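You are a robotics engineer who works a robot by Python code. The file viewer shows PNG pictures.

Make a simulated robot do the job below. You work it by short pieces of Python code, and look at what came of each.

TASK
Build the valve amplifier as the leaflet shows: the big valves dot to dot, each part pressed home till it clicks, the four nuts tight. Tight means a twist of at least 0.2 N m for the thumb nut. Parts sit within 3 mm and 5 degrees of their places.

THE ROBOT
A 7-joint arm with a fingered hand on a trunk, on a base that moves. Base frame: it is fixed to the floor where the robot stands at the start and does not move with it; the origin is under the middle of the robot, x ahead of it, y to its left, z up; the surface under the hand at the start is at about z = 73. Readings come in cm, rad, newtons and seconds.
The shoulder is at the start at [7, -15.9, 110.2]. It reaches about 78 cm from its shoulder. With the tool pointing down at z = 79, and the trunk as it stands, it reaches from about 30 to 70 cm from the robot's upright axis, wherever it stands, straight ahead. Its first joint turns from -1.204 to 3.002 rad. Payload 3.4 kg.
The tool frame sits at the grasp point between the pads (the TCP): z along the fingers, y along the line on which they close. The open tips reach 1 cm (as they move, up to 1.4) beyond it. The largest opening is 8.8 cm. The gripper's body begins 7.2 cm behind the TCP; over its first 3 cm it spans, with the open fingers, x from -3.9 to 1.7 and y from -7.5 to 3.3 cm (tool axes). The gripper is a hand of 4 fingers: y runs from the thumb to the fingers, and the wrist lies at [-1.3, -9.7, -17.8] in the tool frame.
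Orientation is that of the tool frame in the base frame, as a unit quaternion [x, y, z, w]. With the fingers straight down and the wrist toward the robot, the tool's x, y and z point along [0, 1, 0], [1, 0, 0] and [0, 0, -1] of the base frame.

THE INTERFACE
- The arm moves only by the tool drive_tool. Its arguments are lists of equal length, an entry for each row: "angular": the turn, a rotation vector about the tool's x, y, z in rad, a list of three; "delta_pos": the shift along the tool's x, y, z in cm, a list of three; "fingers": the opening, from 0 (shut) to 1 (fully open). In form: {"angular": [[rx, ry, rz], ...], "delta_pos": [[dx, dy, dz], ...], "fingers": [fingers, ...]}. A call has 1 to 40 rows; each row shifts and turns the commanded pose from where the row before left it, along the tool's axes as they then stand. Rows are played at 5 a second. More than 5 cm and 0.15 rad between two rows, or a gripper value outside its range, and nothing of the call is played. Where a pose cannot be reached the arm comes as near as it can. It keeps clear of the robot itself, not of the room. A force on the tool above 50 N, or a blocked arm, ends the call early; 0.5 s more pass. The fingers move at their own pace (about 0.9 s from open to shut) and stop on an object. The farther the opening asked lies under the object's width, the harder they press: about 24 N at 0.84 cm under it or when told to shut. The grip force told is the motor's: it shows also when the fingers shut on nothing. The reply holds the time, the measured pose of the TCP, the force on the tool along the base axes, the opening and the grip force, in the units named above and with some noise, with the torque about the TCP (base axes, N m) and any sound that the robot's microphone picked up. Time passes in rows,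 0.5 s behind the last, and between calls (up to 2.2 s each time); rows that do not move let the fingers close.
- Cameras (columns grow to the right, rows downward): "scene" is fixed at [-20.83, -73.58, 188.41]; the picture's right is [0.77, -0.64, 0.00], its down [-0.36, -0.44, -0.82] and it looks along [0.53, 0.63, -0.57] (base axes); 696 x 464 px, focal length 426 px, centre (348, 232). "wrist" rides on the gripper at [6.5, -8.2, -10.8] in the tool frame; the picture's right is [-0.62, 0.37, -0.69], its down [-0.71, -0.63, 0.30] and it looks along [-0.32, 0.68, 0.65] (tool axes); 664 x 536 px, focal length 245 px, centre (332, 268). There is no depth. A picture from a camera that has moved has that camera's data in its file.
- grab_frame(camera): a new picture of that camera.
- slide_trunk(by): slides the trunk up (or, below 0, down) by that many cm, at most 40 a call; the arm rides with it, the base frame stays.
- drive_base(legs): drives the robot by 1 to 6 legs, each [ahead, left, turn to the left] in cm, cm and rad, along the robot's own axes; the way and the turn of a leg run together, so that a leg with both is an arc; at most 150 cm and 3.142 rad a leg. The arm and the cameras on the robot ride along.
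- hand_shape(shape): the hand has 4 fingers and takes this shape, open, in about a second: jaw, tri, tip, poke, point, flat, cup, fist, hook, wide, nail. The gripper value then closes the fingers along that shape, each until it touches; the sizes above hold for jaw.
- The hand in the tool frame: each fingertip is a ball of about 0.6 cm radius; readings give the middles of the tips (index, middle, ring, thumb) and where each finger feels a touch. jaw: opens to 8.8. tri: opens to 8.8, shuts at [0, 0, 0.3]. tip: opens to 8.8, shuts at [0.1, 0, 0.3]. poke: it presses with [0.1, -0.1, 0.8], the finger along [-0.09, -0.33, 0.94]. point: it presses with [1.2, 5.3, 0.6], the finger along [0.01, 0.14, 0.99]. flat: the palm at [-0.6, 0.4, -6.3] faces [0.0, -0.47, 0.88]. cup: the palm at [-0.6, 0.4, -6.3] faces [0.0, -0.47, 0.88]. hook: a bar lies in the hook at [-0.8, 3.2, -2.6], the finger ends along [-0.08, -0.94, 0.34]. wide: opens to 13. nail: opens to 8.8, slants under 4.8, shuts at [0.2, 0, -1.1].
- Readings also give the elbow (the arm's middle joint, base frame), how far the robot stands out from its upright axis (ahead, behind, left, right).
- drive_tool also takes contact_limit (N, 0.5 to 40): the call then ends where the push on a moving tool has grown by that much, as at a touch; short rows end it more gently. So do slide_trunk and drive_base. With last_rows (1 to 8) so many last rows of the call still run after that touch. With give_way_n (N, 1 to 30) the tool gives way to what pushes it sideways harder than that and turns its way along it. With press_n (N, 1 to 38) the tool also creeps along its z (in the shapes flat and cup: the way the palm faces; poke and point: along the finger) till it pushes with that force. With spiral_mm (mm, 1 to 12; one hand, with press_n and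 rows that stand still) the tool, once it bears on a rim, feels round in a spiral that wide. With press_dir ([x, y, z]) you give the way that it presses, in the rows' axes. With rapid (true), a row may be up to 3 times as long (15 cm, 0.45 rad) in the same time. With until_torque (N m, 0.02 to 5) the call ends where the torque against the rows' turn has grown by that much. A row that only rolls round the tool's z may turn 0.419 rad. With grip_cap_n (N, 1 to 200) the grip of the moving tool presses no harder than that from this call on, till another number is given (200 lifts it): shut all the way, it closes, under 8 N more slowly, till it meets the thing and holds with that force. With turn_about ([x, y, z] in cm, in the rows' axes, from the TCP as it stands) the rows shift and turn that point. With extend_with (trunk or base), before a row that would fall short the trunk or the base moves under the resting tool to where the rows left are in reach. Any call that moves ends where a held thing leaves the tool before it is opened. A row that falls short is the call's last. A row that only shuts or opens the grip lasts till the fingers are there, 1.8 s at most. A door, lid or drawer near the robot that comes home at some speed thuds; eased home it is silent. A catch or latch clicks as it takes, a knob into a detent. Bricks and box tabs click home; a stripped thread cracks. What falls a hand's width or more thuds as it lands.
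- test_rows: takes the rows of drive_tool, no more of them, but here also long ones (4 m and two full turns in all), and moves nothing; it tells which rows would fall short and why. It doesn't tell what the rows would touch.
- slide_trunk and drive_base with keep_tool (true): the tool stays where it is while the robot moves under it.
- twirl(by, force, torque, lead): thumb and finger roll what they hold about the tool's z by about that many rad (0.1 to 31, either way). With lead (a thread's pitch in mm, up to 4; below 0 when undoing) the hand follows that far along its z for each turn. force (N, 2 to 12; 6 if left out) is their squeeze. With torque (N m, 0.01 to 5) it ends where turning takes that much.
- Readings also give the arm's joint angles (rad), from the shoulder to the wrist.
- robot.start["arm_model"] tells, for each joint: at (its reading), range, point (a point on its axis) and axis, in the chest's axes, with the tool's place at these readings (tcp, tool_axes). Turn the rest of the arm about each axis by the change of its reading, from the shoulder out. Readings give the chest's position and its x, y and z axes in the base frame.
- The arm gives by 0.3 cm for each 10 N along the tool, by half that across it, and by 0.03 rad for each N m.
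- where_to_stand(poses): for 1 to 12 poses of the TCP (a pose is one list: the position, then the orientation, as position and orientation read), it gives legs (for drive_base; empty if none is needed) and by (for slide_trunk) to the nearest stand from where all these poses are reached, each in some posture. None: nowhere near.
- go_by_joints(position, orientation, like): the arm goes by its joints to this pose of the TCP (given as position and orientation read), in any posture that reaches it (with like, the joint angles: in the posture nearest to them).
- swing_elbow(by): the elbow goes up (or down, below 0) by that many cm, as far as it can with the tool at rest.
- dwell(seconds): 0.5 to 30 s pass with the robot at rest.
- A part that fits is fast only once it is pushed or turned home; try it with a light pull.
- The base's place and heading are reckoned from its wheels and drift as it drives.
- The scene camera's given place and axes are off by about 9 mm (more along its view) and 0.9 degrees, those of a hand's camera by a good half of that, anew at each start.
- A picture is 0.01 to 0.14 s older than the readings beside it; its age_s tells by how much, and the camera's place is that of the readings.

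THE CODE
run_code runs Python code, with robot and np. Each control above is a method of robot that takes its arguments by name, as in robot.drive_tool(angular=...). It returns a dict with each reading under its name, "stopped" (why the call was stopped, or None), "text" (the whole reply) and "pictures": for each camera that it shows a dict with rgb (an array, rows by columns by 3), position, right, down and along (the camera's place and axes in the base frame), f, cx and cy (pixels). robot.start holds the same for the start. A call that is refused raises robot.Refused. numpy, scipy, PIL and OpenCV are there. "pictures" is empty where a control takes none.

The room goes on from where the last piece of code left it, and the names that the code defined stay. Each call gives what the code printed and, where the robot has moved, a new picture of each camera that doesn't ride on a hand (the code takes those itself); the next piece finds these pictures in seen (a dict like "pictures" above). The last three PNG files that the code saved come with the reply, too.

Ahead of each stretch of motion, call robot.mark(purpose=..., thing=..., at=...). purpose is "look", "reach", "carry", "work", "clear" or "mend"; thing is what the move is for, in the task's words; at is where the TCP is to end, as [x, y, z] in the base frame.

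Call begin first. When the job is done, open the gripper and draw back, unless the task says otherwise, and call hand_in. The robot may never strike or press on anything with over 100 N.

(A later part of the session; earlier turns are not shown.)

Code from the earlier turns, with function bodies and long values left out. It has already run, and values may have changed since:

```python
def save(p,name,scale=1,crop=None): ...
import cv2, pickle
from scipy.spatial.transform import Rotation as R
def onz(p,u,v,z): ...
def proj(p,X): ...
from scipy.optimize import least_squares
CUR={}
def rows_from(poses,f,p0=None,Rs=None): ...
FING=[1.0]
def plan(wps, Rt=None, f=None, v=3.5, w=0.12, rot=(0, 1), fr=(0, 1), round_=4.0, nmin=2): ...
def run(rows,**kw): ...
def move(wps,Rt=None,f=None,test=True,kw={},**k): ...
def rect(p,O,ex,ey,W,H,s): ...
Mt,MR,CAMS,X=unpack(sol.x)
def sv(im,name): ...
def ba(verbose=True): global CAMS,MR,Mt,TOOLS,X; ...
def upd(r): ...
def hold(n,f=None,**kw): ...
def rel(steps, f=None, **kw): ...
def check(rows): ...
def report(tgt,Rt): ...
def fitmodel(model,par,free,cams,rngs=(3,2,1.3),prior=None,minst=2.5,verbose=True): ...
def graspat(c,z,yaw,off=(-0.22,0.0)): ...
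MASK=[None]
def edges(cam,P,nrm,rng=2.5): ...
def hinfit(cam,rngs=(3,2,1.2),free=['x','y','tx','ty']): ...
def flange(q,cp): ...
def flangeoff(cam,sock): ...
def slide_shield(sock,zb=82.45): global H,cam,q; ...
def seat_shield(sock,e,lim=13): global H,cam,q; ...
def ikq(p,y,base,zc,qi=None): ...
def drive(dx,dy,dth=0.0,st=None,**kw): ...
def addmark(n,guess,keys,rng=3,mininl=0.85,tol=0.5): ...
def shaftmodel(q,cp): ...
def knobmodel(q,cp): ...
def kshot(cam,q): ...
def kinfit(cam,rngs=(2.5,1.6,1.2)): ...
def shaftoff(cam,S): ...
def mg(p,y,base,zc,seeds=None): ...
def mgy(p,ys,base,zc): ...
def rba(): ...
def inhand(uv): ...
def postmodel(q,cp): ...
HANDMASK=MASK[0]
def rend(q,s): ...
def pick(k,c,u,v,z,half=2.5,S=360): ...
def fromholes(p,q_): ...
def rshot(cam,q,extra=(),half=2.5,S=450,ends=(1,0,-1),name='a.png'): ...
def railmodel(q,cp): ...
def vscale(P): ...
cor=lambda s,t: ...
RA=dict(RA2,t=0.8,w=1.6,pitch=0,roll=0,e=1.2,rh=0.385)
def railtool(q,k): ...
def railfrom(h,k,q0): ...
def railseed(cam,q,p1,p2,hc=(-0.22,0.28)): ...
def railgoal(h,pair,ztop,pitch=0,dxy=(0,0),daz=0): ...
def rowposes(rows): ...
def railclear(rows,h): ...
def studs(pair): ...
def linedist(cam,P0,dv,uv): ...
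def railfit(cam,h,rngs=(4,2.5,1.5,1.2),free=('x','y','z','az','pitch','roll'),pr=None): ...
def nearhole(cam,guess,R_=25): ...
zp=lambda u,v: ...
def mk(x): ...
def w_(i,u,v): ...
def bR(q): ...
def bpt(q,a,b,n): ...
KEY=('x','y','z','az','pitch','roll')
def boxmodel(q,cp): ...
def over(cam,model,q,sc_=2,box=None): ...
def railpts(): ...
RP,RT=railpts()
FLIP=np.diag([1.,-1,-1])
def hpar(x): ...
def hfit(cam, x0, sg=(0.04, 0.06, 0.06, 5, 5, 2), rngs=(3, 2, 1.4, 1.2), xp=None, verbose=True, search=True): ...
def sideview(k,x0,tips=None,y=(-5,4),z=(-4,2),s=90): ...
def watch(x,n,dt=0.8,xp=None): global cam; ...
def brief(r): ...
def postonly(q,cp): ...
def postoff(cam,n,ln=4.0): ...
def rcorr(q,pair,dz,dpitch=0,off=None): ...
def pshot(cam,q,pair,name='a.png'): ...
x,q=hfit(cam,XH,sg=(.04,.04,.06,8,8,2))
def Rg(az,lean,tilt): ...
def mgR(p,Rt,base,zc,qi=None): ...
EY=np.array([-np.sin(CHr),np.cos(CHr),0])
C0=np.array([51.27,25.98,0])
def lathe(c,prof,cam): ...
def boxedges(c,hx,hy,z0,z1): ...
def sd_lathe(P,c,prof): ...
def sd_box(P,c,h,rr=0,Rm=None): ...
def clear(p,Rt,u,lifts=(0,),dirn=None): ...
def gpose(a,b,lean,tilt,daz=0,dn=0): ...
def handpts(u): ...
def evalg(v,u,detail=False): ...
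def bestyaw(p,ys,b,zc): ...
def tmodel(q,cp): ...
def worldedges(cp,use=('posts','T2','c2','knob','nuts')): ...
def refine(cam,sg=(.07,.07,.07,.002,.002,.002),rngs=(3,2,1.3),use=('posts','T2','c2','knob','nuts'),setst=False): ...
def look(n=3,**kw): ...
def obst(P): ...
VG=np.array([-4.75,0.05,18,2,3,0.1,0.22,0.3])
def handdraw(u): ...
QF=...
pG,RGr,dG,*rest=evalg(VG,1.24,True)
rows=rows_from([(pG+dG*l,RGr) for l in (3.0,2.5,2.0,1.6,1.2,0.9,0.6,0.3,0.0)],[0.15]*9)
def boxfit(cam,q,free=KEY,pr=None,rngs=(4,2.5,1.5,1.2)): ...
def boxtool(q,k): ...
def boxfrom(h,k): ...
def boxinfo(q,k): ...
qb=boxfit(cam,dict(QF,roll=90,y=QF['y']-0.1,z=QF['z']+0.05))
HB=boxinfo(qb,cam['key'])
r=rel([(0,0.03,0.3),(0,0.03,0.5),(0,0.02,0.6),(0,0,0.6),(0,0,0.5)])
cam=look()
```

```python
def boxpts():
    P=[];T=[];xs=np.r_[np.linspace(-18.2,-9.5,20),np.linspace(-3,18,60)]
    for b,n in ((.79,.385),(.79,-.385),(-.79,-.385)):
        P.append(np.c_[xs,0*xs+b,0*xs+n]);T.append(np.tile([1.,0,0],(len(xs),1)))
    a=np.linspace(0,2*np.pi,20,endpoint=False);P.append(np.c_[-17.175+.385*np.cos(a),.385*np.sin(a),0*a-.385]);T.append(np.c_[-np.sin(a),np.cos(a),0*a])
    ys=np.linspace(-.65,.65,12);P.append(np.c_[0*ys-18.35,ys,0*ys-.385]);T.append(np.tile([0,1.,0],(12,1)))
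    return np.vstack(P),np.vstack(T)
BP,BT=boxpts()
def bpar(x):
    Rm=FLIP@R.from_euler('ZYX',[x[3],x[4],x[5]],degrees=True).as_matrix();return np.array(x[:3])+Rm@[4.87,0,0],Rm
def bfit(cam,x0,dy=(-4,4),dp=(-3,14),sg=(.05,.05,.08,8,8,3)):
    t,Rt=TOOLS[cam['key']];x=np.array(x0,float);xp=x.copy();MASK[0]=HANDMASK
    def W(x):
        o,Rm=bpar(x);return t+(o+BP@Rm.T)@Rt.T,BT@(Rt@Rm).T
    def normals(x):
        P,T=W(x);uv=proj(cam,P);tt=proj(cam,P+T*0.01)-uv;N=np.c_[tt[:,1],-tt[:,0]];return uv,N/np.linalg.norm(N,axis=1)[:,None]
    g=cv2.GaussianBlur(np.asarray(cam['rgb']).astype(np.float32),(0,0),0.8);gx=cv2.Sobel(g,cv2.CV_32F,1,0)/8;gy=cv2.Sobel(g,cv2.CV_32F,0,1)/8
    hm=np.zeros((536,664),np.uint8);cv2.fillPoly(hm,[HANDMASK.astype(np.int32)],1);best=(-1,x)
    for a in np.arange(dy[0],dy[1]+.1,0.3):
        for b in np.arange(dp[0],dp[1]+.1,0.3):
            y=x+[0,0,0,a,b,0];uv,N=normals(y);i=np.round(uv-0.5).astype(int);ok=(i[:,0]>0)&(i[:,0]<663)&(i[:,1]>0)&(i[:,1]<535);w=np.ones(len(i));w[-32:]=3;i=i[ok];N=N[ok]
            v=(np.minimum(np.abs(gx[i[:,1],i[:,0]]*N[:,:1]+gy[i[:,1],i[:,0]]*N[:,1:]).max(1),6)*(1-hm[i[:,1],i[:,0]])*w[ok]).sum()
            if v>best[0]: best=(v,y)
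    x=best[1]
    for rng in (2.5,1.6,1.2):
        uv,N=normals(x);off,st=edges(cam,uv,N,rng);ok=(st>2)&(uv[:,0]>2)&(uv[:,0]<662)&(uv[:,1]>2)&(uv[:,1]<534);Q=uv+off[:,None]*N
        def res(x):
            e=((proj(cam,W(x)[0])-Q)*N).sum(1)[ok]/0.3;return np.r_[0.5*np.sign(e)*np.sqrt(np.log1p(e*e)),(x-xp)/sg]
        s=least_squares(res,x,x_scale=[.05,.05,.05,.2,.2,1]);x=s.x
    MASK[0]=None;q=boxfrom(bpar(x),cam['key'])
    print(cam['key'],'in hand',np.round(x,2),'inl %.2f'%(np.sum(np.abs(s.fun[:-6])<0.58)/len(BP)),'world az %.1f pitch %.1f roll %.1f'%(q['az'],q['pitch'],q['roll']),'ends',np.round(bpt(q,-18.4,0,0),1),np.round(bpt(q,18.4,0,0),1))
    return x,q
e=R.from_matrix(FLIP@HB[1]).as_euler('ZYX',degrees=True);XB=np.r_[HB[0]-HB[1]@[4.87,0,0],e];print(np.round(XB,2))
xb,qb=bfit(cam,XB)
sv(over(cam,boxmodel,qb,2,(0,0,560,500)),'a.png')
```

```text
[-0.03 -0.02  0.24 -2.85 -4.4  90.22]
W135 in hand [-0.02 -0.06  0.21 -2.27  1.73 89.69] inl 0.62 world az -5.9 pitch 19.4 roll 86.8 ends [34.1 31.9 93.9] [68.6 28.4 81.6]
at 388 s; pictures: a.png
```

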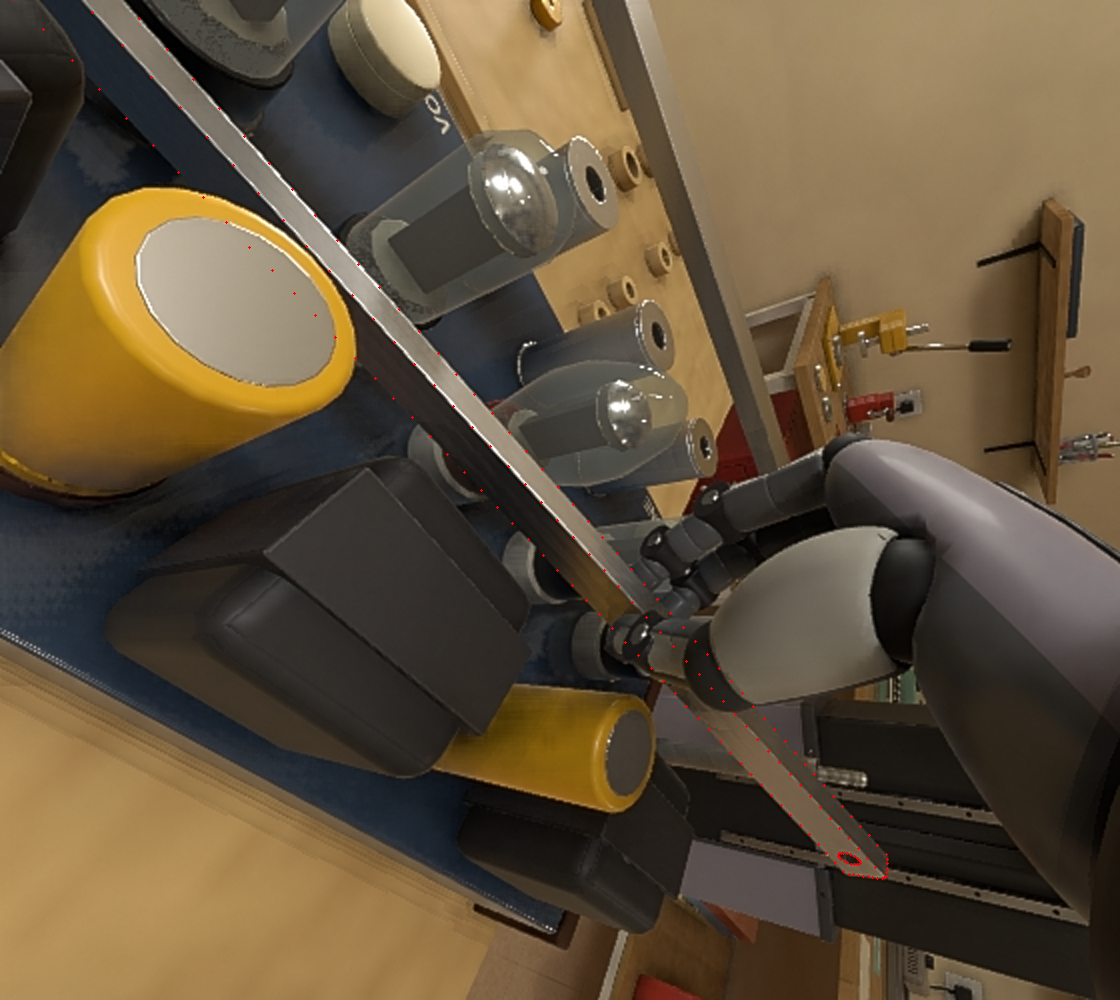

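```python
tg=CUR['p']+[-0.6,0.05,1.3];Rt=Rg(QF['az']+3,7,2)
rows=plan([tg],Rt,0.0,w=0.04,nmin=6);check(rows)
for p,Rm in rowposes(rows)[::2]: print(clear(p,Rm,0.8))
r=run(rows,grip_cap_n=22);print(r['fingertips'])
cam=look();xb,qb=bfit(cam,xb,dp=(-2,16));h=boxinfo(qb,cam['key'])
r=hold(2)
cam=look();xb,qb=bfit(cam,xb,dp=(-3,5));h=boxinfo(qb,cam['key'])
sv(over(cam,boxmodel,qb,2,(0,0,560,500)),'a.png')
```

```text
(0.88, 'c1', [0.0, -1.1, -0.4], 0)
(0.89, 'c1', [0.0, -0.8, 0.2], 0)
(1.04, 'c1', [0.0, -0.8, 0.2], 0)
(1.22, 'c1', [0.0, -0.8, 0.2], 0)
stopped: None 390.2 [46.25, 30.82, 90.89] F [-0.3, 0.8, -1.1] T [0.02, 0.08, 0.01] w 0.45 g 22.1 ['touch: [[0.63, 0.58, 0.25], [-1.08, 0.38, 0.28], -, [-0.04, -0.28, 0.18]]']
[[0.7, 0.8, 0.34], [-0.92, 0.71, 0.33], [-2.1, -0.42, -5.5], [-0.03, -0.7, 0.2]]
W136 refined [46.33 30.7  90.88] corr [-0.017 -0.075  0.04   0.     0.001  0.001] inl 68 of 112
W136 in hand [-0.01 -0.05  0.18 -2.36  5.75 90.38] inl 0.70 world az -6.4 pitch 12.9 roll 87.9 ends [33.2 32.2 93.7] [68.9 28.2 85.5]
   tips on rail (a,b,n) [[-4.12, -0.08, 0.82], [-5.73, -0.23, 0.8], [-4.92, -0.03, -0.65]] ends [33.2 32.2 93.7] [68.9 28.2 85.5] axis in tool [0.994 0.041 0.1  ]
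stopped: None 390.7 [46.26, 30.85, 90.9] F [0.3, 0.3, -0.8] T [0.02, 0.07, 0.07] w 0.49 g 21.4 ['mean force: [-0.03, 0.28, -1.51]', 'touch: [[0.65, 0.5, 0.28], [-1.16, 0.37, 0.25], -, [-0.08, -0.32, 0.16]]']
W137 refined [46.34 30.73 90.88] corr [-0.018 -0.072  0.033  0.001  0.002  0.   ] inl 67 of 114
W137 in hand [ 0.   -0.08  0.17 -3.77  6.6  90.51] inl 0.73 world az -7.8 pitch 13.6 roll 87.8 ends [33.3 32.6 93.9] [68.7 27.7 85.2]
   tips on rail (a,b,n) [[-4.19, -0.07, 0.81], [-6.02, -0.29, 0.85], [-4.97, -0.05, -0.54]] ends [33.3 32.6 93.9] [68.7 27.7 85.2] axis in tool [0.991 0.065 0.115]
at 391 s; pictures: scene, a.png
```

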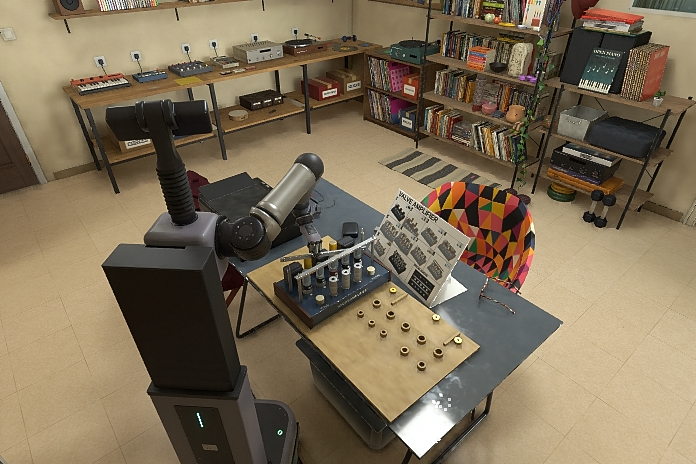

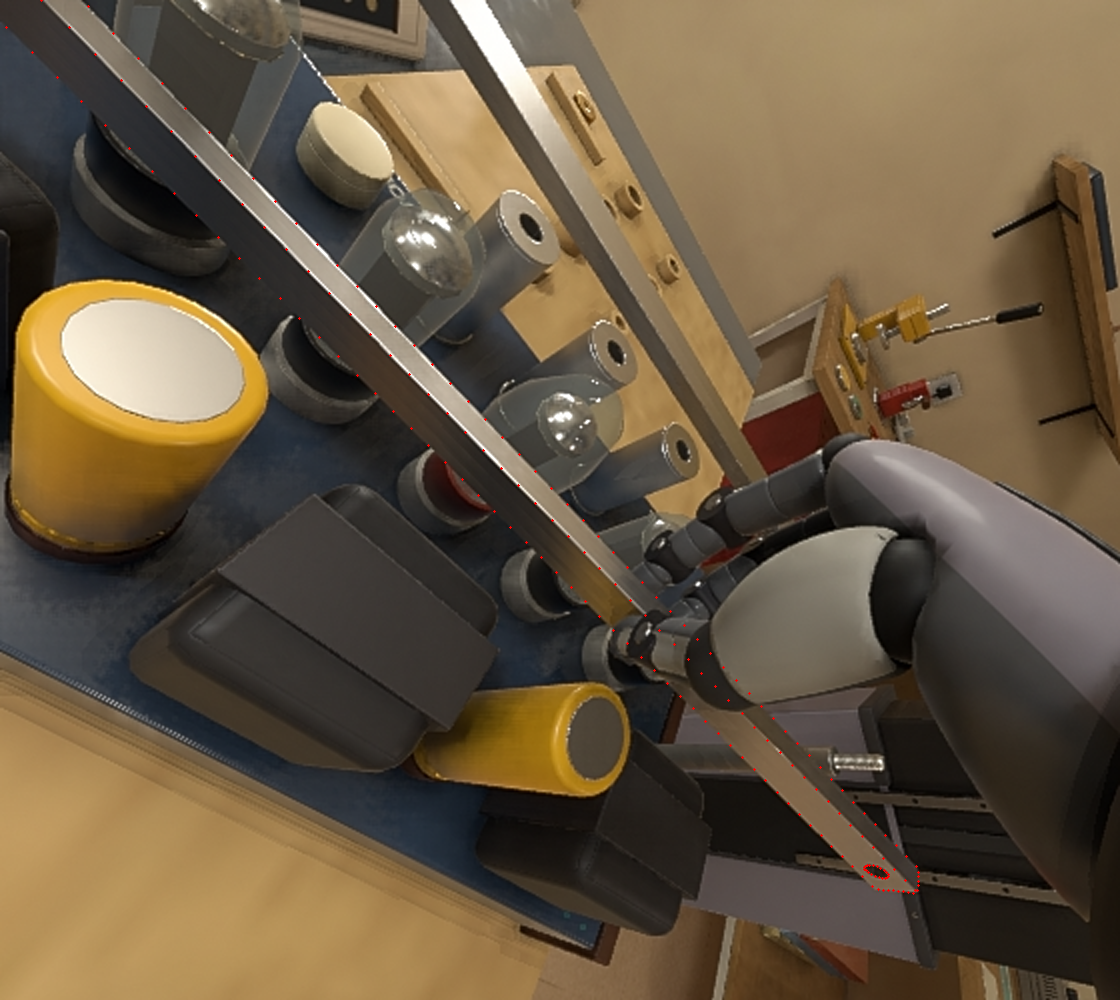

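```python
print(CUR['r']['fingertips'])
p0=CUR['p'].copy();R0c=CUR['R'].copy()
wps=[(43.3,31.3,98),(43.6,47.5,97.5),(44.8,48,81)]
rows0=plan(wps,None,0.0,v=3.0,round_=5);PP_=[p for p,_ in rowposes(rows0)];n=len(PP_)
def sm(t): t=np.clip(t,0,1);return t*t*(3-2*t)
poses=[]
for i,p in enumerate(PP_):
    t=(i+1)*0.2
    poses.append((p,Rg(QF['az']+3+9*sm((t-0.8)/2.6),7-7*sm(t/1.4)-9*sm((t-1.4)/(n*0.2-1.4)),2-17*sm((t-2.2)/(n*0.2-2.2)))))
rows=rows_from(poses,[0.0]*n);check(rows)
for i,(p,Rm) in enumerate(poses):
    out=[]
    for rate,yw in ((1.0,-3.8),(2.5,-7)):
        o,Rb=bpar(xb+[0,0,0,(yw+3.8)*min(1,i/5),rate*(i+2)*0.2,0]);P=p+(o+np.outer(np.linspace(-18.2,18.2,60),Rb[:,0])[:,None]+np.array([-0.4,0.4])[:,None]*Rb[:,1]).reshape(-1,3)@Rm.T
        D={k:v.min()-0.4 for k,v in obst(P).items()};k=min(D,key=D.get);out.append((k,round(float(D[k]),1),np.round(P[-1],0).tolist()))
    print(i,np.round(p,1),out,clear(p,Rm,0.8)[:2])
```

```text
[[0.61, 0.77, 0.32], [-1.23, 0.69, 0.33], [-2.1, -0.42, -5.5], [-0.07, -0.62, 0.2]]
0 [46.2 30.8 91.3] [('v5', 0.4, [68.0, 28.0, 86.0]), ('v5', 0.4, [68.0, 28.0, 86.0])] (1.45, 'c1')
1 [45.6 30.9 92.6] [('v5', 0.4, [68.0, 28.0, 88.0]), ('v5', 0.2, [68.0, 28.0, 87.0])] (2.47, 'c1')
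2 [44.7 31.1 94.8] [('FB', 0.8, [67.0, 28.0, 90.0]), ('v5', 0.3, [67.0, 28.0, 90.0])] (4.53, 'c1')
3 [43.7 32.4 97. ] [('FB', 1.4, [66.0, 30.0, 93.0]), ('FB', 1.6, [66.0, 29.0, 93.0])] (6.69, 'c1')
4 [43.4 35.1 97.8] [('FB', 3.0, [66.0, 32.0, 94.0]), ('FB', 2.5, [66.0, 31.0, 94.0])] (7.4, 'c1')
5 [43.4 38.  97.8] [('c2', 5.2, [66.0, 35.0, 95.0]), ('FB', 4.5, [66.0, 34.0, 94.0])] (7.69, 'c1')
6 [43.5 40.8 97.7] [('c2', 6.5, [66.0, 38.0, 95.0]), ('c2', 5.5, [66.0, 37.0, 94.0])] (8.75, 'c1')
7 [43.5 43.7 97.5] [('B3', 7.9, [66.0, 42.0, 95.0]), ('B3', 6.4, [66.0, 40.0, 94.0])] (10.4, 'c1')
8 [43.7 46.2 96.3] [('B3', 9.2, [67.0, 44.0, 94.0]), ('B3', 7.5, [66.0, 43.0, 92.0])] (11.35, 'c1')
9 [43.9 47.5 93.8] [('B3', 9.6, [67.0, 46.0, 92.0]), ('B3', 7.9, [67.0, 45.0, 90.0])] (11.01, 'c1')
10 [44.1 47.7 91. ] [('B3', 9.5, [67.0, 47.0, 89.0]), ('B3', 8.0, [67.0, 45.0, 88.0])] (9.86, 'c1')
11 [44.3 47.8 88.1] [('B3', 9.9, [67.0, 47.0, 87.0]), ('B3', 8.7, [67.0, 46.0, 85.0])] (8.78, 'B1')
12 [44.5 47.9 85.3] [('top', 8.8, [68.0, 48.0, 84.0]), ('top', 7.0, [67.0, 47.0, 83.0])] (7.94, 'B1')
13 [44.7 47.9 82.9] [('top', 6.8, [68.0, 49.0, 82.0]), ('top', 4.8, [68.0, 48.0, 80.0])] (7.48, 'top')
14 [44.8 48.  81.5] [('top', 5.6, [68.0, 49.0, 81.0]), ('top', 3.4, [68.0, 49.0, 79.0])] (5.99, 'top')
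15 [44.8 48.  81. ] [('top', 5.1, [68.0, 50.0, 81.0]), ('top', 2.8, [68.0, 49.0, 78.0])] (5.49, 'top')
at 391 s; pictures: scene
```

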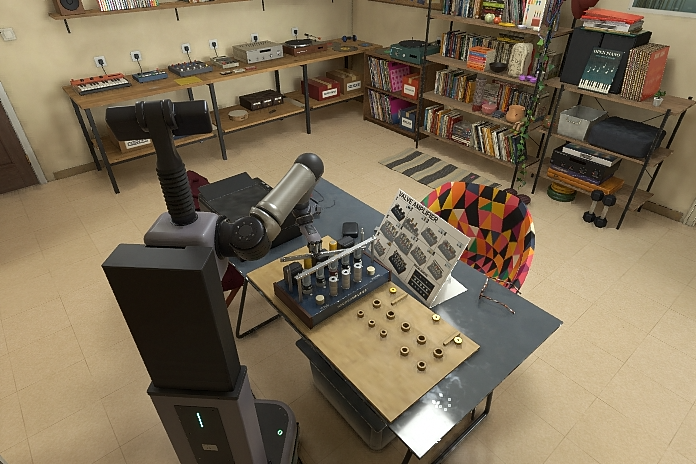

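```python
wps=[(42.7,31.5,98.3),(43.4,47.5,98),(44.6,48,81)]
rows0=plan(wps,None,0.0,v=2.4,round_=5);PP_=[p for p,_ in rowposes(rows0)];n=len(PP_)
poses=[]
for i,p in enumerate(PP_):
    t=(i+1)*0.2
    poses.append((p,Rg(QF['az']+3+7*sm((t-0.7)/3.0),7-7*sm(t/1.6)-9*sm((t-1.6)/(n*0.2-1.6)),2-17*sm((t-2.4)/(n*0.2-2.4)))))
rows=rows_from(poses,[0.0]*n);check(rows);print(n)
r=run(rows,grip_cap_n=17);print(r['fingertips'])
cam=look();save(cam,'b.png',1.5)
xb,qb=bfit(cam,xb,dy=(-8,8),dp=(-3,16));h=boxinfo(qb,cam['key'])
sv(over(cam,boxmodel,qb,2,(0,0,560,536)),'a.png')
```

```text
19
stopped: None 395.0 [44.44, 47.94, 80.97] F [0.4, -0.1, -0.8] T [-0.03, 0.08, -0.02] w 0.45 g 17.3 ['touch: [[0.65, 0.39, 0.31], [-0.63, 0.32, 0.21], -, [0.03, -0.34, 0.18]]']
[[0.74, 0.82, 0.3], [-0.74, 0.72, 0.24], [-2.1, -0.42, -5.5], [0.13, -0.83, 0.14]]
W138 refined [44.65 47.82 80.94] corr [ 0.006 -0.017 -0.05  -0.001  0.001 -0.001] inl 53 of 76
W138 in hand [ 0.   -0.08  0.35 -3.24 22.55 88.74] inl 0.78 world az 6.2 pitch 13.5 roll 104.4 ends [31.6 46.6 83.8] [67.2 50.4 75.2]
   tips on rail (a,b,n) [[-4.17, 0.33, 0.87], [-5.56, -0.18, 0.84], [-4.88, 0.25, -0.75]] ends [31.6 46.6 83.8] [67.2 50.4 75.2] axis in tool [0.922 0.052 0.384]
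at 395 s; pictures: scene, b.png, a.png
```

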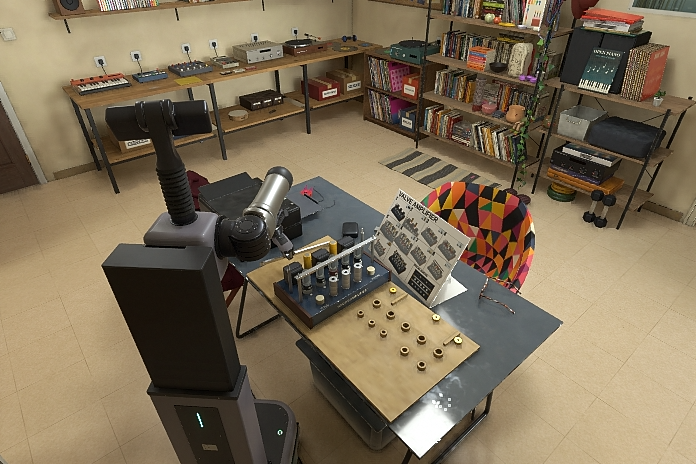

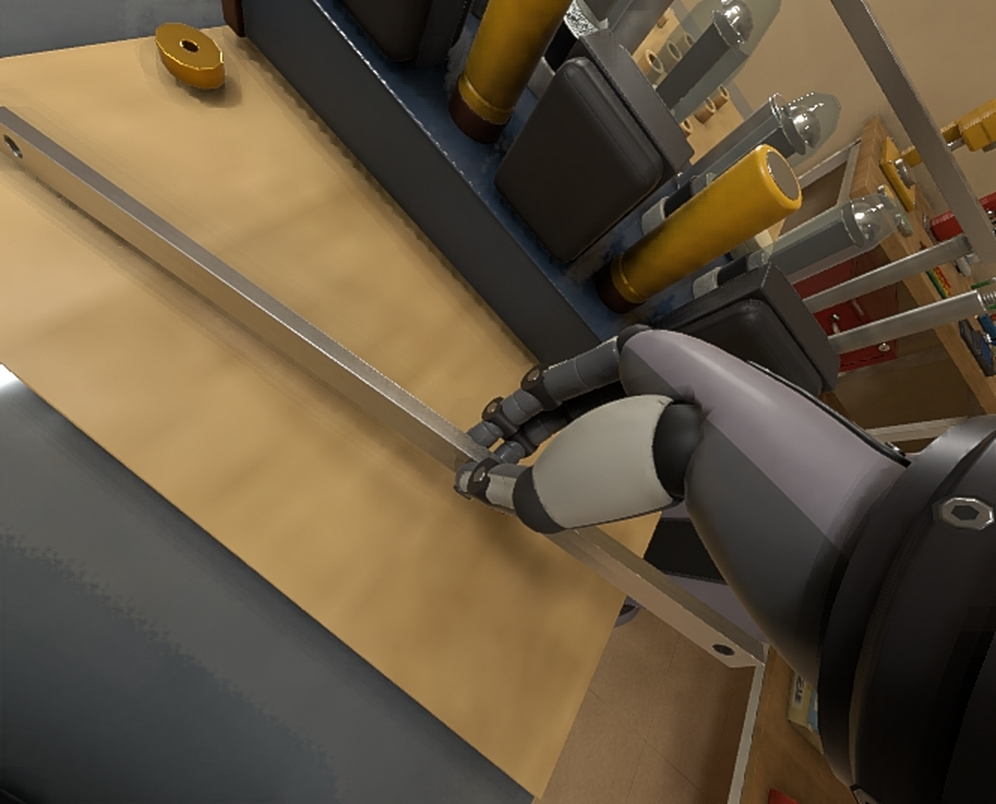

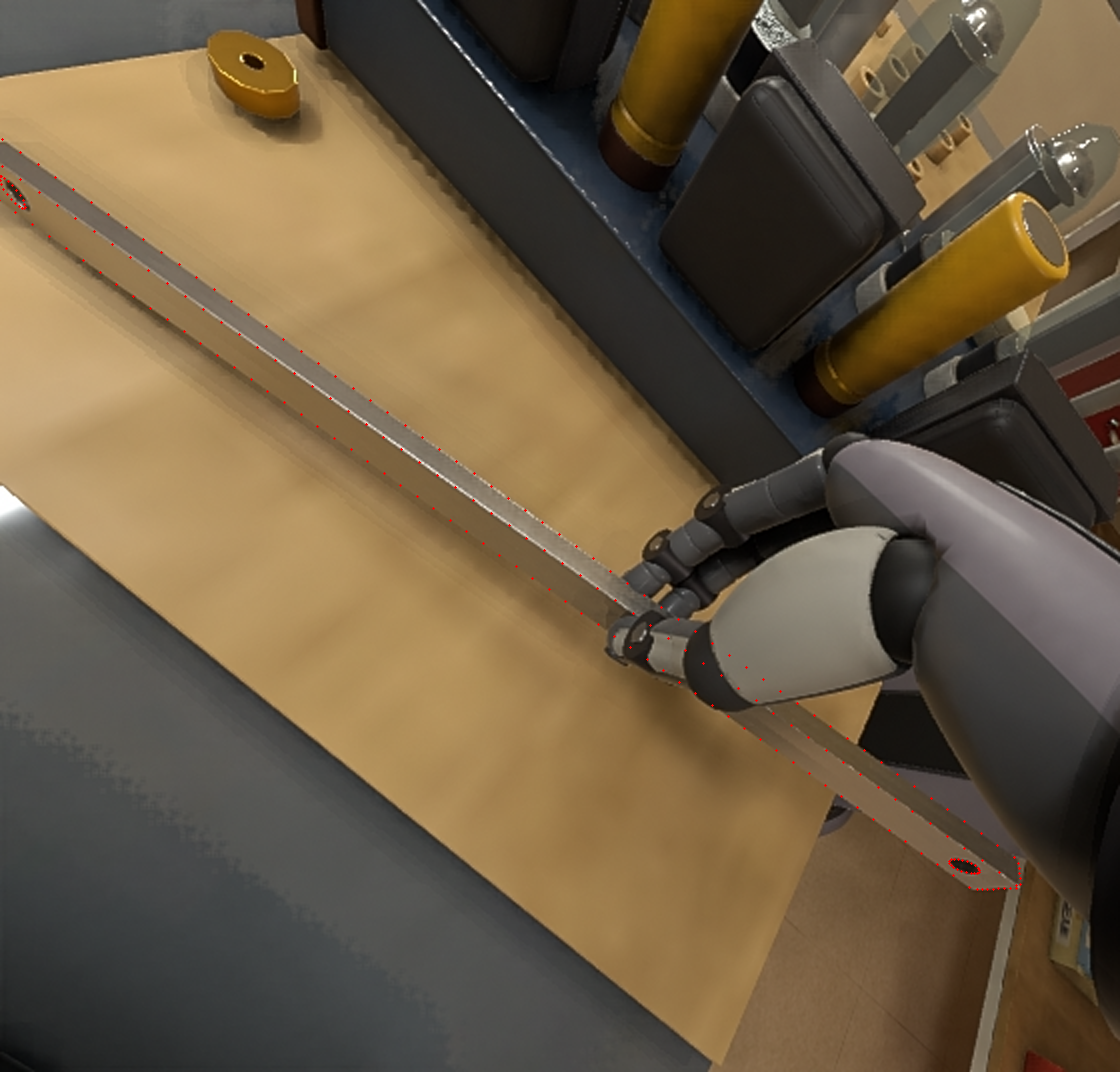

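```python
print('board edge',onz(cam,0,243,74.25),onz(cam,360,533,74.25),onz(cam,440,345,74.25),'chassis back',onz(cam,165,25,74.25),onz(cam,358,242,74.25))
_hp=handpts
def handpts(u):
    S=[_hp(u)]
    for x in (-3,-1.1,0.8):
        for y,z in ((2.4,-7.5),(2.4,-9.3),(0,-9),(-3,-9),(-6.5,-9.5),(0.5,-12)): S.append([[x,y,z,0.9]])
    return np.vstack(S)
_ob=obst
def obst(P):
    D=_ob(P);D['top']=sd_box(P,np.r_[C0[:2]+0.3*EY[:2],77.35],(20.3,11.9,3.15));D['board']=P[:,2]-74.25;return D
ax=bR(qb)[:,0];G=bpt(qb,-4.87,0,0)
def laypose(roll,G2,dlean=0):
    Rr=R.from_rotvec(np.radians(dlean)*np.array([0,1.,0])).as_matrix()@R.from_rotvec(ax*np.radians(roll)).as_matrix();return G2+Rr@(CUR['p']-G),Rr@CUR['R']
for roll in (15,19):
    for z in (75.4,75.55,75.7):
        p,Rt=laypose(roll,np.r_[G[0],49.0,z],-3);S=handpts(0.78);P=p+S[:,:3]@Rt.T
        D={k:round(float((v-S[:,3]).min()),2) for k,v in obst(P).items()};P2=P+[0,-2.0,0.7];D2={k:round(float((v-S[:,3]).min()),2) for k,v in obst(P2).items()}
        print(roll,z,{k:v for k,v in D.items() if v<4},{k:v for k,v in D2.items() if v<3},'tilt',np.round(Rt[:,2],2),round(mgR(p,Rt,(-0.44,21.22,0.83),120.3),2))
for y in (46,47.5,48.5):
    print(y,[round(mgR((49.5,y,73.7),Rg(3,0,0),(-0.44,21.22,0.83),zc),2) for zc in (120.3,115,110)])
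```

```text
board edge [59.49364094 56.20311793 74.25      ] [29.06118178 55.62774947 74.25      ] [29.26972217 37.73069684 74.25      ] chassis back [70.24727453 37.2073817  74.25      ] [44.36020166 36.8742298  74.25      ]
15 75.4 {'top': 3.61, 'board': 0.04} {'B1': 2.75, 'top': 2.2, 'board': 0.74} tilt [ 0.18  0.49 -0.85] 0.57
15 75.55 {'top': 3.66, 'board': 0.19} {'B1': 2.75, 'top': 2.3, 'board': 0.89} tilt [ 0.18  0.49 -0.85] 0.57
15 75.7 {'top': 3.72, 'board': 0.34} {'B1': 2.75, 'top': 2.38, 'board': 1.04} tilt [ 0.18  0.49 -0.85] 0.58
19 75.4 {'top': 3.04, 'board': -0.01} {'B1': 2.34, 'top': 1.63, 'board': 0.69} tilt [ 0.18  0.54 -0.82] 0.59
19 75.55 {'top': 3.11, 'board': 0.14} {'B1': 2.34, 'top': 1.73, 'board': 0.84} tilt [ 0.18  0.54 -0.82] 0.59
19 75.7 {'top': 3.17, 'board': 0.29} {'B1': 2.34, 'top': 1.84, 'board': 0.99} tilt [ 0.18  0.54 -0.82] 0.59
46 [-1, np.float64(0.49), np.float64(0.54)]
47.5 [-1, np.float64(0.33), np.float64(0.49)]
48.5 [-1, -1, np.float64(0.45)]
at 395 s; pictures: none, as the robot has not moved
```

```python
p,Rt=laypose(19,np.r_[G[0]-0.4,48.2,75.6],0)
robot.mark(purpose='mend',thing='rail',at=p.tolist())
rows=plan([p],Rt,0.0,v=1.2,w=0.08,nmin=7);check(rows)
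r=run(rows,grip_cap_n=12);print(r['fingertips'])
cam=look();report(p,Rt);save(cam,'b.png',1.5)
xb,qb=bfit(cam,xb,dy=(-10,10),dp=(-18,2),sg=(.05,.05,.15,12,20,5));h=boxinfo(qb,cam['key'])
sv(over(cam,boxmodel,qb,2,(0,0,560,536)),'a.png')
```

```text
stopped: None 397.1 [44.14, 48.24, 75.72] F [-0.2, -0.5, -1.5] T [-0.02, -0.06, 0.0] w 0.49 g 11.8 ['touch: [[0.49, 0.43, 0.2], [-0.83, 0.41, 0.27], -, [-0.12, -0.41, 0.21]]']
[[0.63, 0.81, 0.15], [-0.72, 0.78, 0.28], [-2.1, -0.42, -5.5], [-0.15, -0.8, 0.21]]
W139 refined [44.28 48.11 75.78] corr [0. 0. 0. 0. 0. 0.] inl 0 of 0
   err [ 0.05  0.17 -0.07] rot err [-0.001 -0.002  0.003]
W139 in hand [ 0.02 -0.08  0.34  2.55 10.87 90.4 ] inl 0.61 world az 4.5 pitch 0.6 roll 123.1 ends [30.9 47.3 75.7] [67.5 50.2 75.3]
   tips on rail (a,b,n) [[-4.35, 0.3, 0.92], [-5.65, -0.09, 0.83], [-5.03, 0.09, -0.72]] ends [30.9 47.3 75.7] [67.5 50.2 75.3] axis in tool [ 0.981 -0.044  0.189]
at 397 s; pictures: scene, b.png, a.png
```

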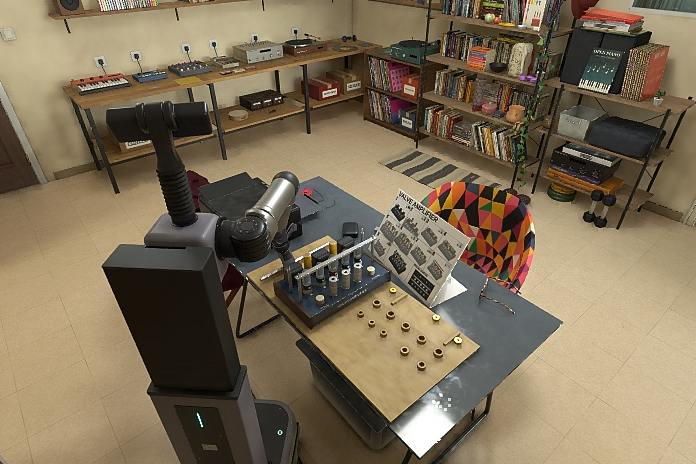

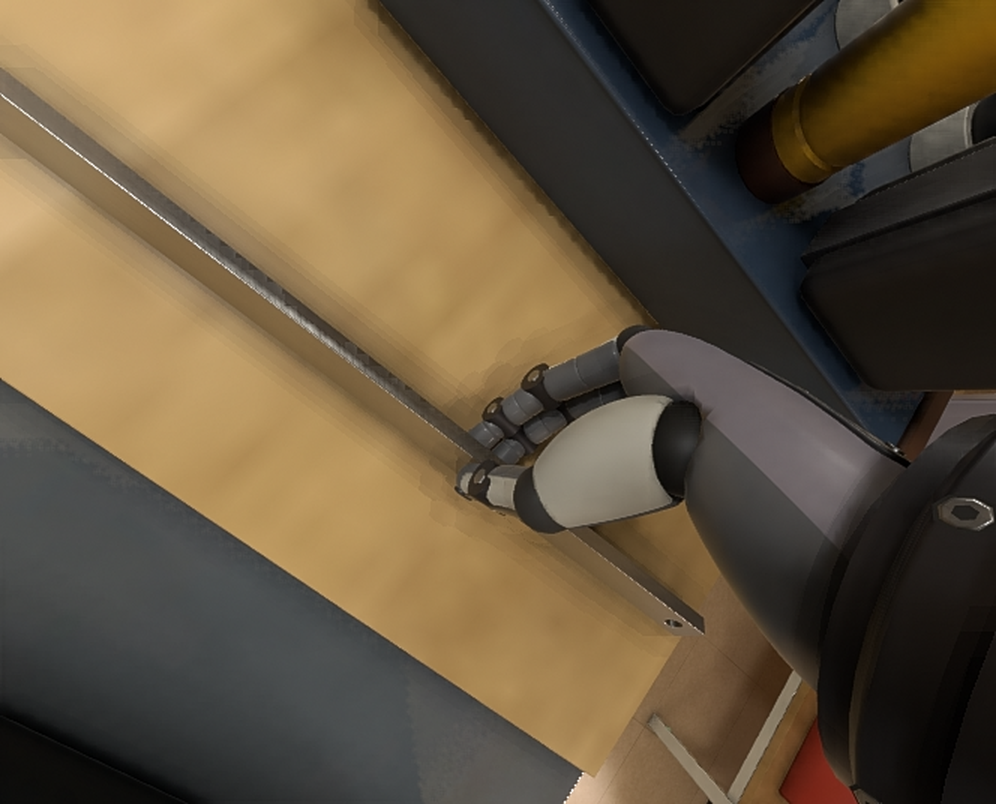

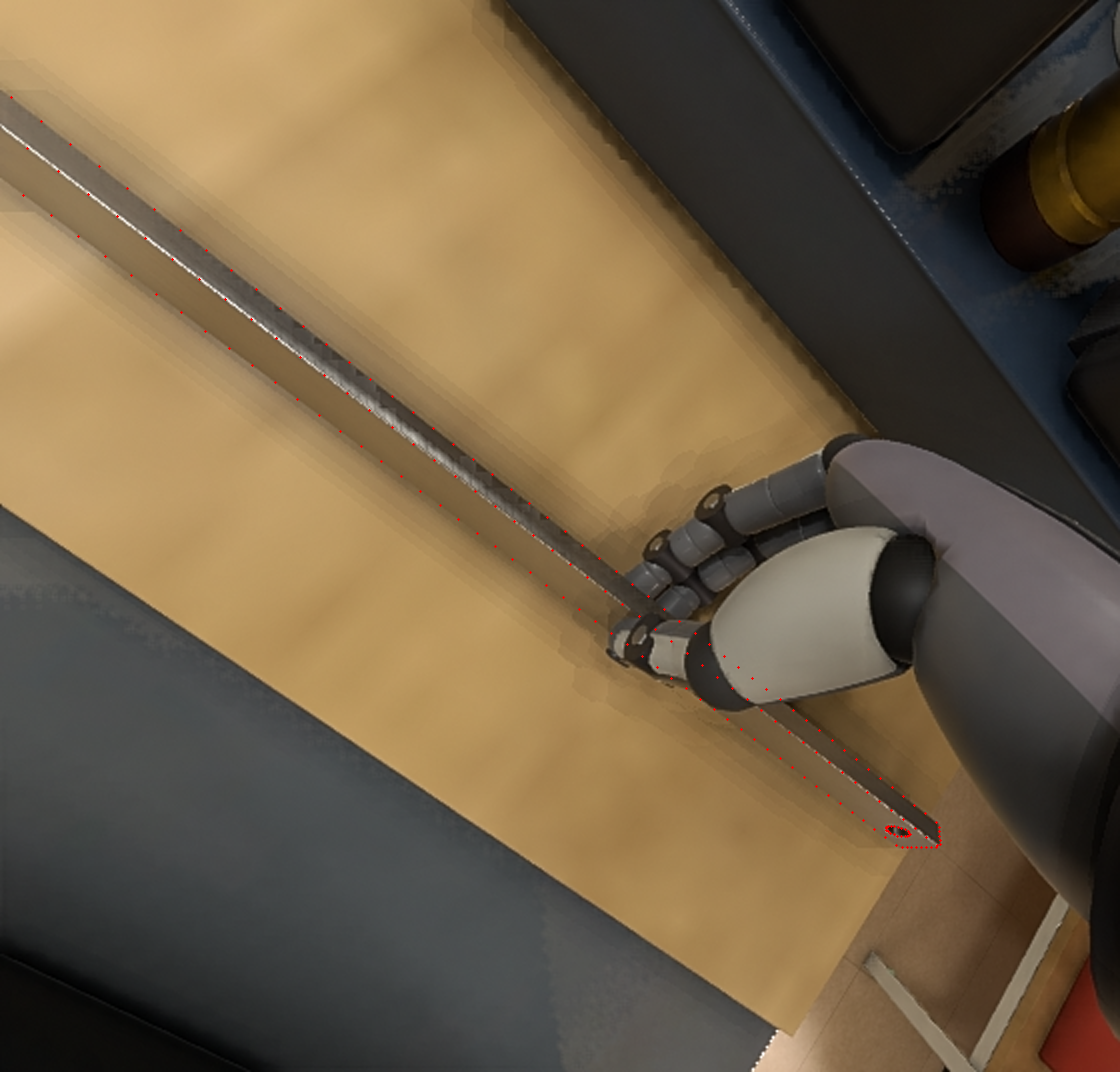

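```python
robot.mark(purpose='mend',thing='rail',at=(CUR['p']+[0,-1.6,3.5]).tolist())
r=rel([(0,0,-0.22),(0,0,0.12),(0,0,0.2),(0,-0.3,0.2),(0,-0.6,0.1),(0,-0.7,0.3),(0,-0.3,1.0),(0.2,0.2,1.3)],f=[0,0.1,0.18,0.25,0.3,0.3,0.3,0.3]);print(r['text'][-100:])
cam=look();save(cam,'b.png',1.5)
```

```text
stopped: None 399.2 [44.5, 46.23, 78.74] F [-0.1, 0.0, 0.6] T [0.04, 0.05, 0.0] w 2.55 g 0.0 []
21.27, 120.15]
chest axes: [[0.6767, 0.7363, -0.0009], [-0.7363, 0.6767, 0.001], [0.0013, 0.0, 1.0]]
W140 refined [44.49 46.11 78.83] corr [-0.034 -0.039  0.034 -0.    -0.     0.   ] inl 5 of 8
at 399 s; pictures: scene, b.png
```

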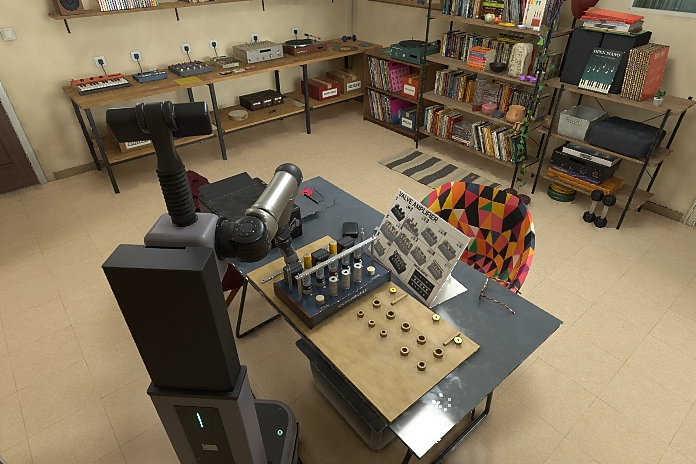

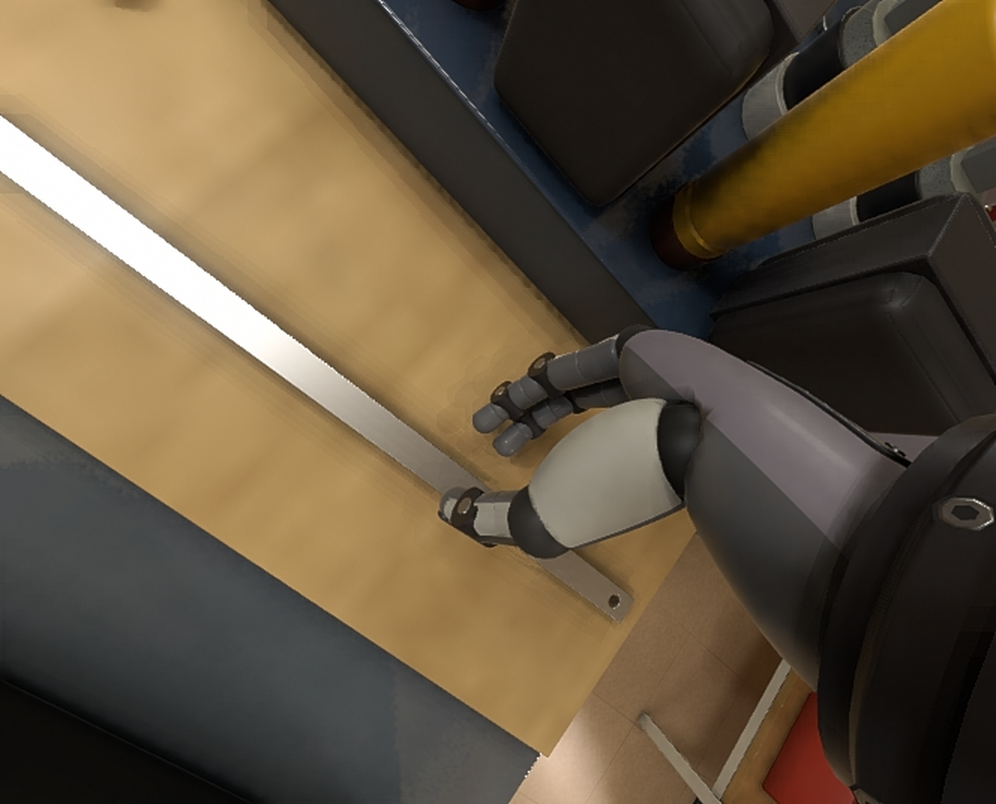

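```python
h1=onz(cam,614/1.5,601/1.5,75.05);e1=onz(cam,0,145/1.5,75.05);d=(e1-h1)/np.linalg.norm(e1-h1);c=h1+d*17.175
RA3=dict(RA,x=c[0],y=c[1],z=75.05,az=np.degrees(np.arctan2(d[1],d[0])),pitch=0,roll=0);print(np.round(c,2),RA3['az'])
tgt,Rt=graspat(c,73.7,RA3['az']-90,off=(0.22,-0.15))
robot.mark(purpose='mend',thing='rail',at=tgt.tolist())
print([round(mgR(tgt,Rt,(-0.44,21.22,0.83),zc),2) for zc in (113,111,109)],[round(mgR((51.2,29.1,95),Rg(1,0,0),(-0.44,21.22,0.83),zc),2) for zc in (113,111,109)],[round(mgR((50,44,95),Rg(1,0,0),(-0.44,21.22,0.83),zc),2) for zc in (113,111,109)])
r=upd(robot.slide_trunk(by=-8.5,keep_tool=True));brief(r);print(r['joint angles'],r['elbow'])
hov=tgt+[0,0,4.3]
r=move([hov],Rt,0.5,v=1.5,w=0.11)
r=upd(robot.hand_shape(shape='nail'));FING[0]=1.0
cam=look();report(hov,Rt)
MASK[0]=HANDMASK
q=fitmodel(railmodel,RA3,['x','y','az','z'],[cam],rngs=(5,3,2,1.3));MASK[0]=None
print(np.round(railtool(q,cam['key'])[0],2));rshot(cam,q);save(cam,'b.png',1.5)
```

```text
[49.19 47.98 75.05] 4.293079919475157
[np.float64(0.46), np.float64(0.49), np.float64(0.49)] [np.float64(0.49), np.float64(0.44), np.float64(0.4)] [np.float64(0.33), np.float64(0.3), np.float64(0.26)]
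stopped: None 401.1 [44.37, 46.32, 79.01] F [0.8, -0.4, 0.3] T [0.01, 0.01, 0.01] w 2.55 g 0.0 []
[2.093, 0.318, 0.319, 1.791, 1.974, 0.621, 0.272] [38.7, 28.64, 122.91]
stopped: None 403.4 [48.91, 47.96, 77.96] F [0.3, -0.6, -0.3] T [0.0, -0.03, -0.03] w 4.21 g 0.0 []
   rows 9 err [ 0.05  0.08 -0.04] rot err [-0.002  0.002  0.001]
W141 refined [49.   47.88 77.9 ] corr [-0.042  0.04  -0.032  0.     0.001 -0.   ] inl 54 of 91
   err [ 0.01  0.06 -0.1 ] rot err [-0.001  0.003  0.001]
Traceback (most recent call last):
  File "code183", line 12, in <module>
    q=fitmodel(railmodel,RA3,['x','y','az','z'],[cam],rngs=(5,3,2,1.3));MASK[0]=None
  File "code38", line 33, in fitmodel
    s=least_squares(res,[par[k] for k in free],loss='cauchy',x_scale='jac');par.update(zip(free,s.x))
  File "code38", line 31, in res
    r=[((proj(c,pts(q,c)[0])-Q)*N).sum(1)[ok]/0.3 for c,(Q,N,ok) in zip(cams,data)]
         ~~~~~~~~~~~~~~~~~~~^~
ValueError: operands could not be broadcast together with shapes (168,2) (216,2)
at 404 s; pictures: scene
```

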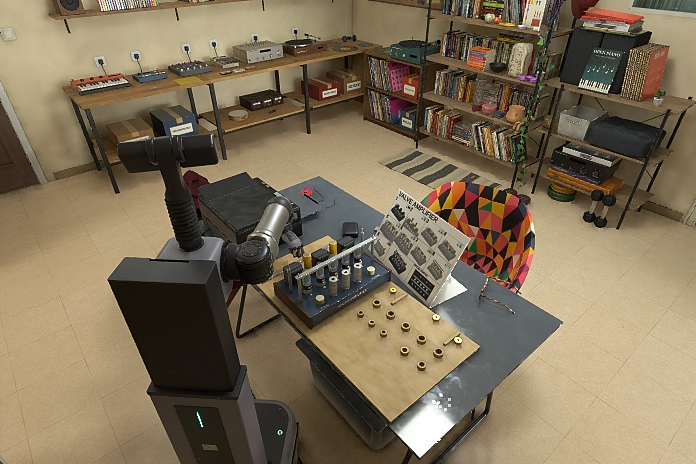

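```python
MASK[0]=None
save(cam,'b.png',1.5)
def flatmodel(q,cp):
    return [(RP@bR(q).T+[q['x'],q['y'],q['z']],RT@bR(q).T)]
rshot(cam,RA3)
```

```text
at 404 s; pictures: b.png, a.png
```

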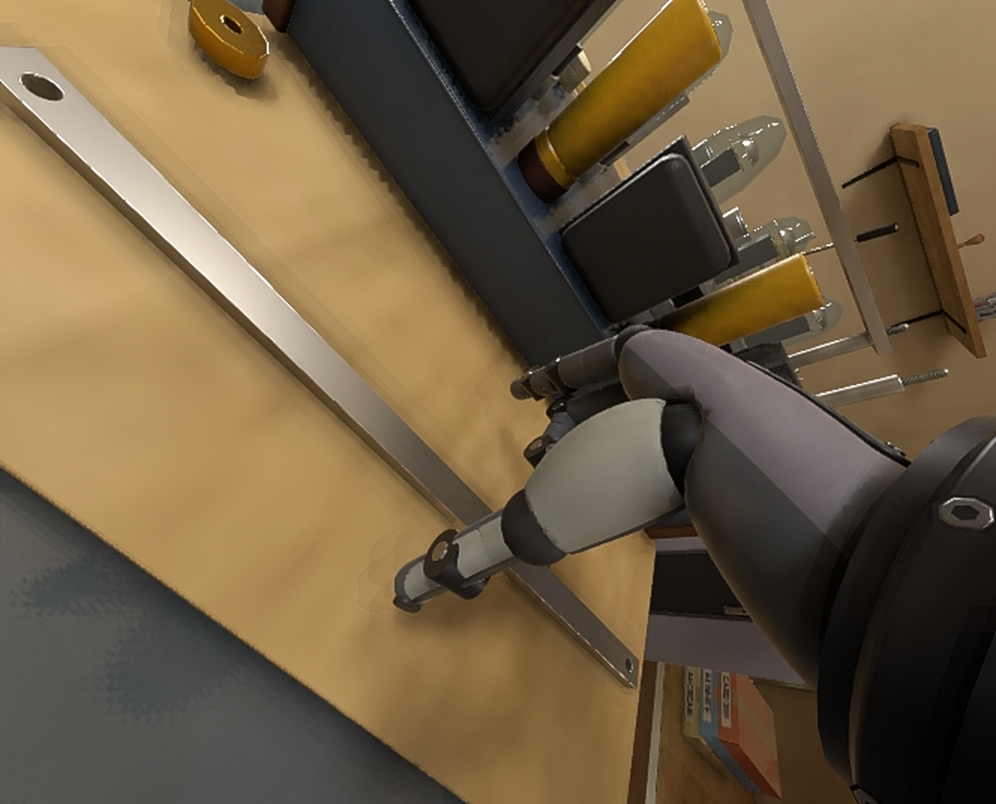

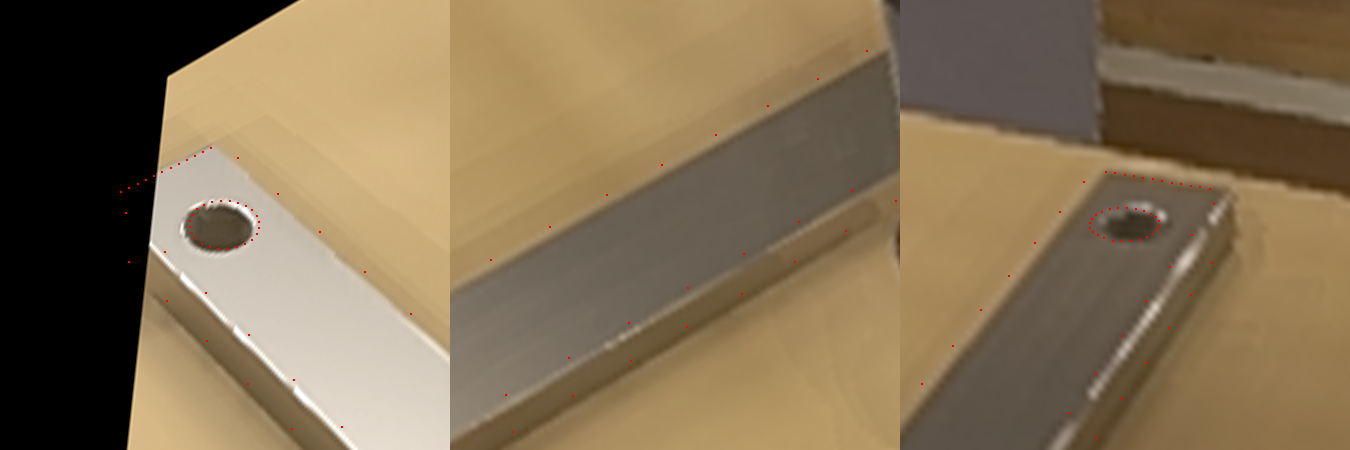

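```python
MASK[0]=HANDMASK
q=fitmodel(flatmodel,dict(RA3,y=RA3['y']+0.1),['x','y','az','z'],[cam],rngs=(2,1.5,1.2));MASK[0]=None
RA3=q;print(np.round(railtool(q,cam['key'])[0],2))
def face(cm,q,a0=1.5,a1=18.4,s=80):
    Rm=bR(q);o=np.array([q['x'],q['y'],q['z']])
    im=rect(cm,o+Rm@[a0,0.8,0],Rm[:,0],-Rm[:,1],a1-a0,1.6,s).astype(np.float32).mean(2)[12:-12]
    hp=cv2.GaussianBlur(im,(0,0),sigmaX=6,sigmaY=1.5)/cv2.GaussianBlur(im,(0,0),sigmaX=60,sigmaY=25)-1
    return hp
old93=dict(RA,x=38.776,y=-5.516,z=75.048,az=113.471,pitch=0,roll=0);old94=dict(RA,x=38.856,y=-5.527,z=75.038,az=113.482,pitch=0,roll=0);old95=dict(RA,x=38.822,y=-5.535,z=75.057,az=113.639,pitch=0,roll=0)
c141=look(n=10)
F=[face(CAMS['W93'],old93),face(CAMS['W94'],old94),face(CAMS['W95'],old95),face(c141,q),face(CAMS['W102'],dict(RA,x=52.499,y=-25.588,z=75.095,az=0.653,pitch=0,roll=0)),face(CAMS['W111'],dict(RA,x=52.573,y=-25.585,z=75.092,az=1.918,pitch=0,roll=0))]
sv(np.vstack([np.vstack([np.clip(128+f*4000,0,255),np.zeros((8,f.shape[1]))]) for f in F]).astype(np.uint8),'a.png')
cam=c141
```

```text
{'x': '49.180±0.006', 'y': '48.111±0.004', 'az': '4.208±0.011', 'z': '75.072±0.006'} inl 0.85
[ 0.21 -0.22  2.83]
W142 refined [49.   47.88 77.9 ] corr [-0.04   0.042 -0.032  0.     0.001 -0.   ] inl 54 of 92
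at 404 s; pictures: a.png
```

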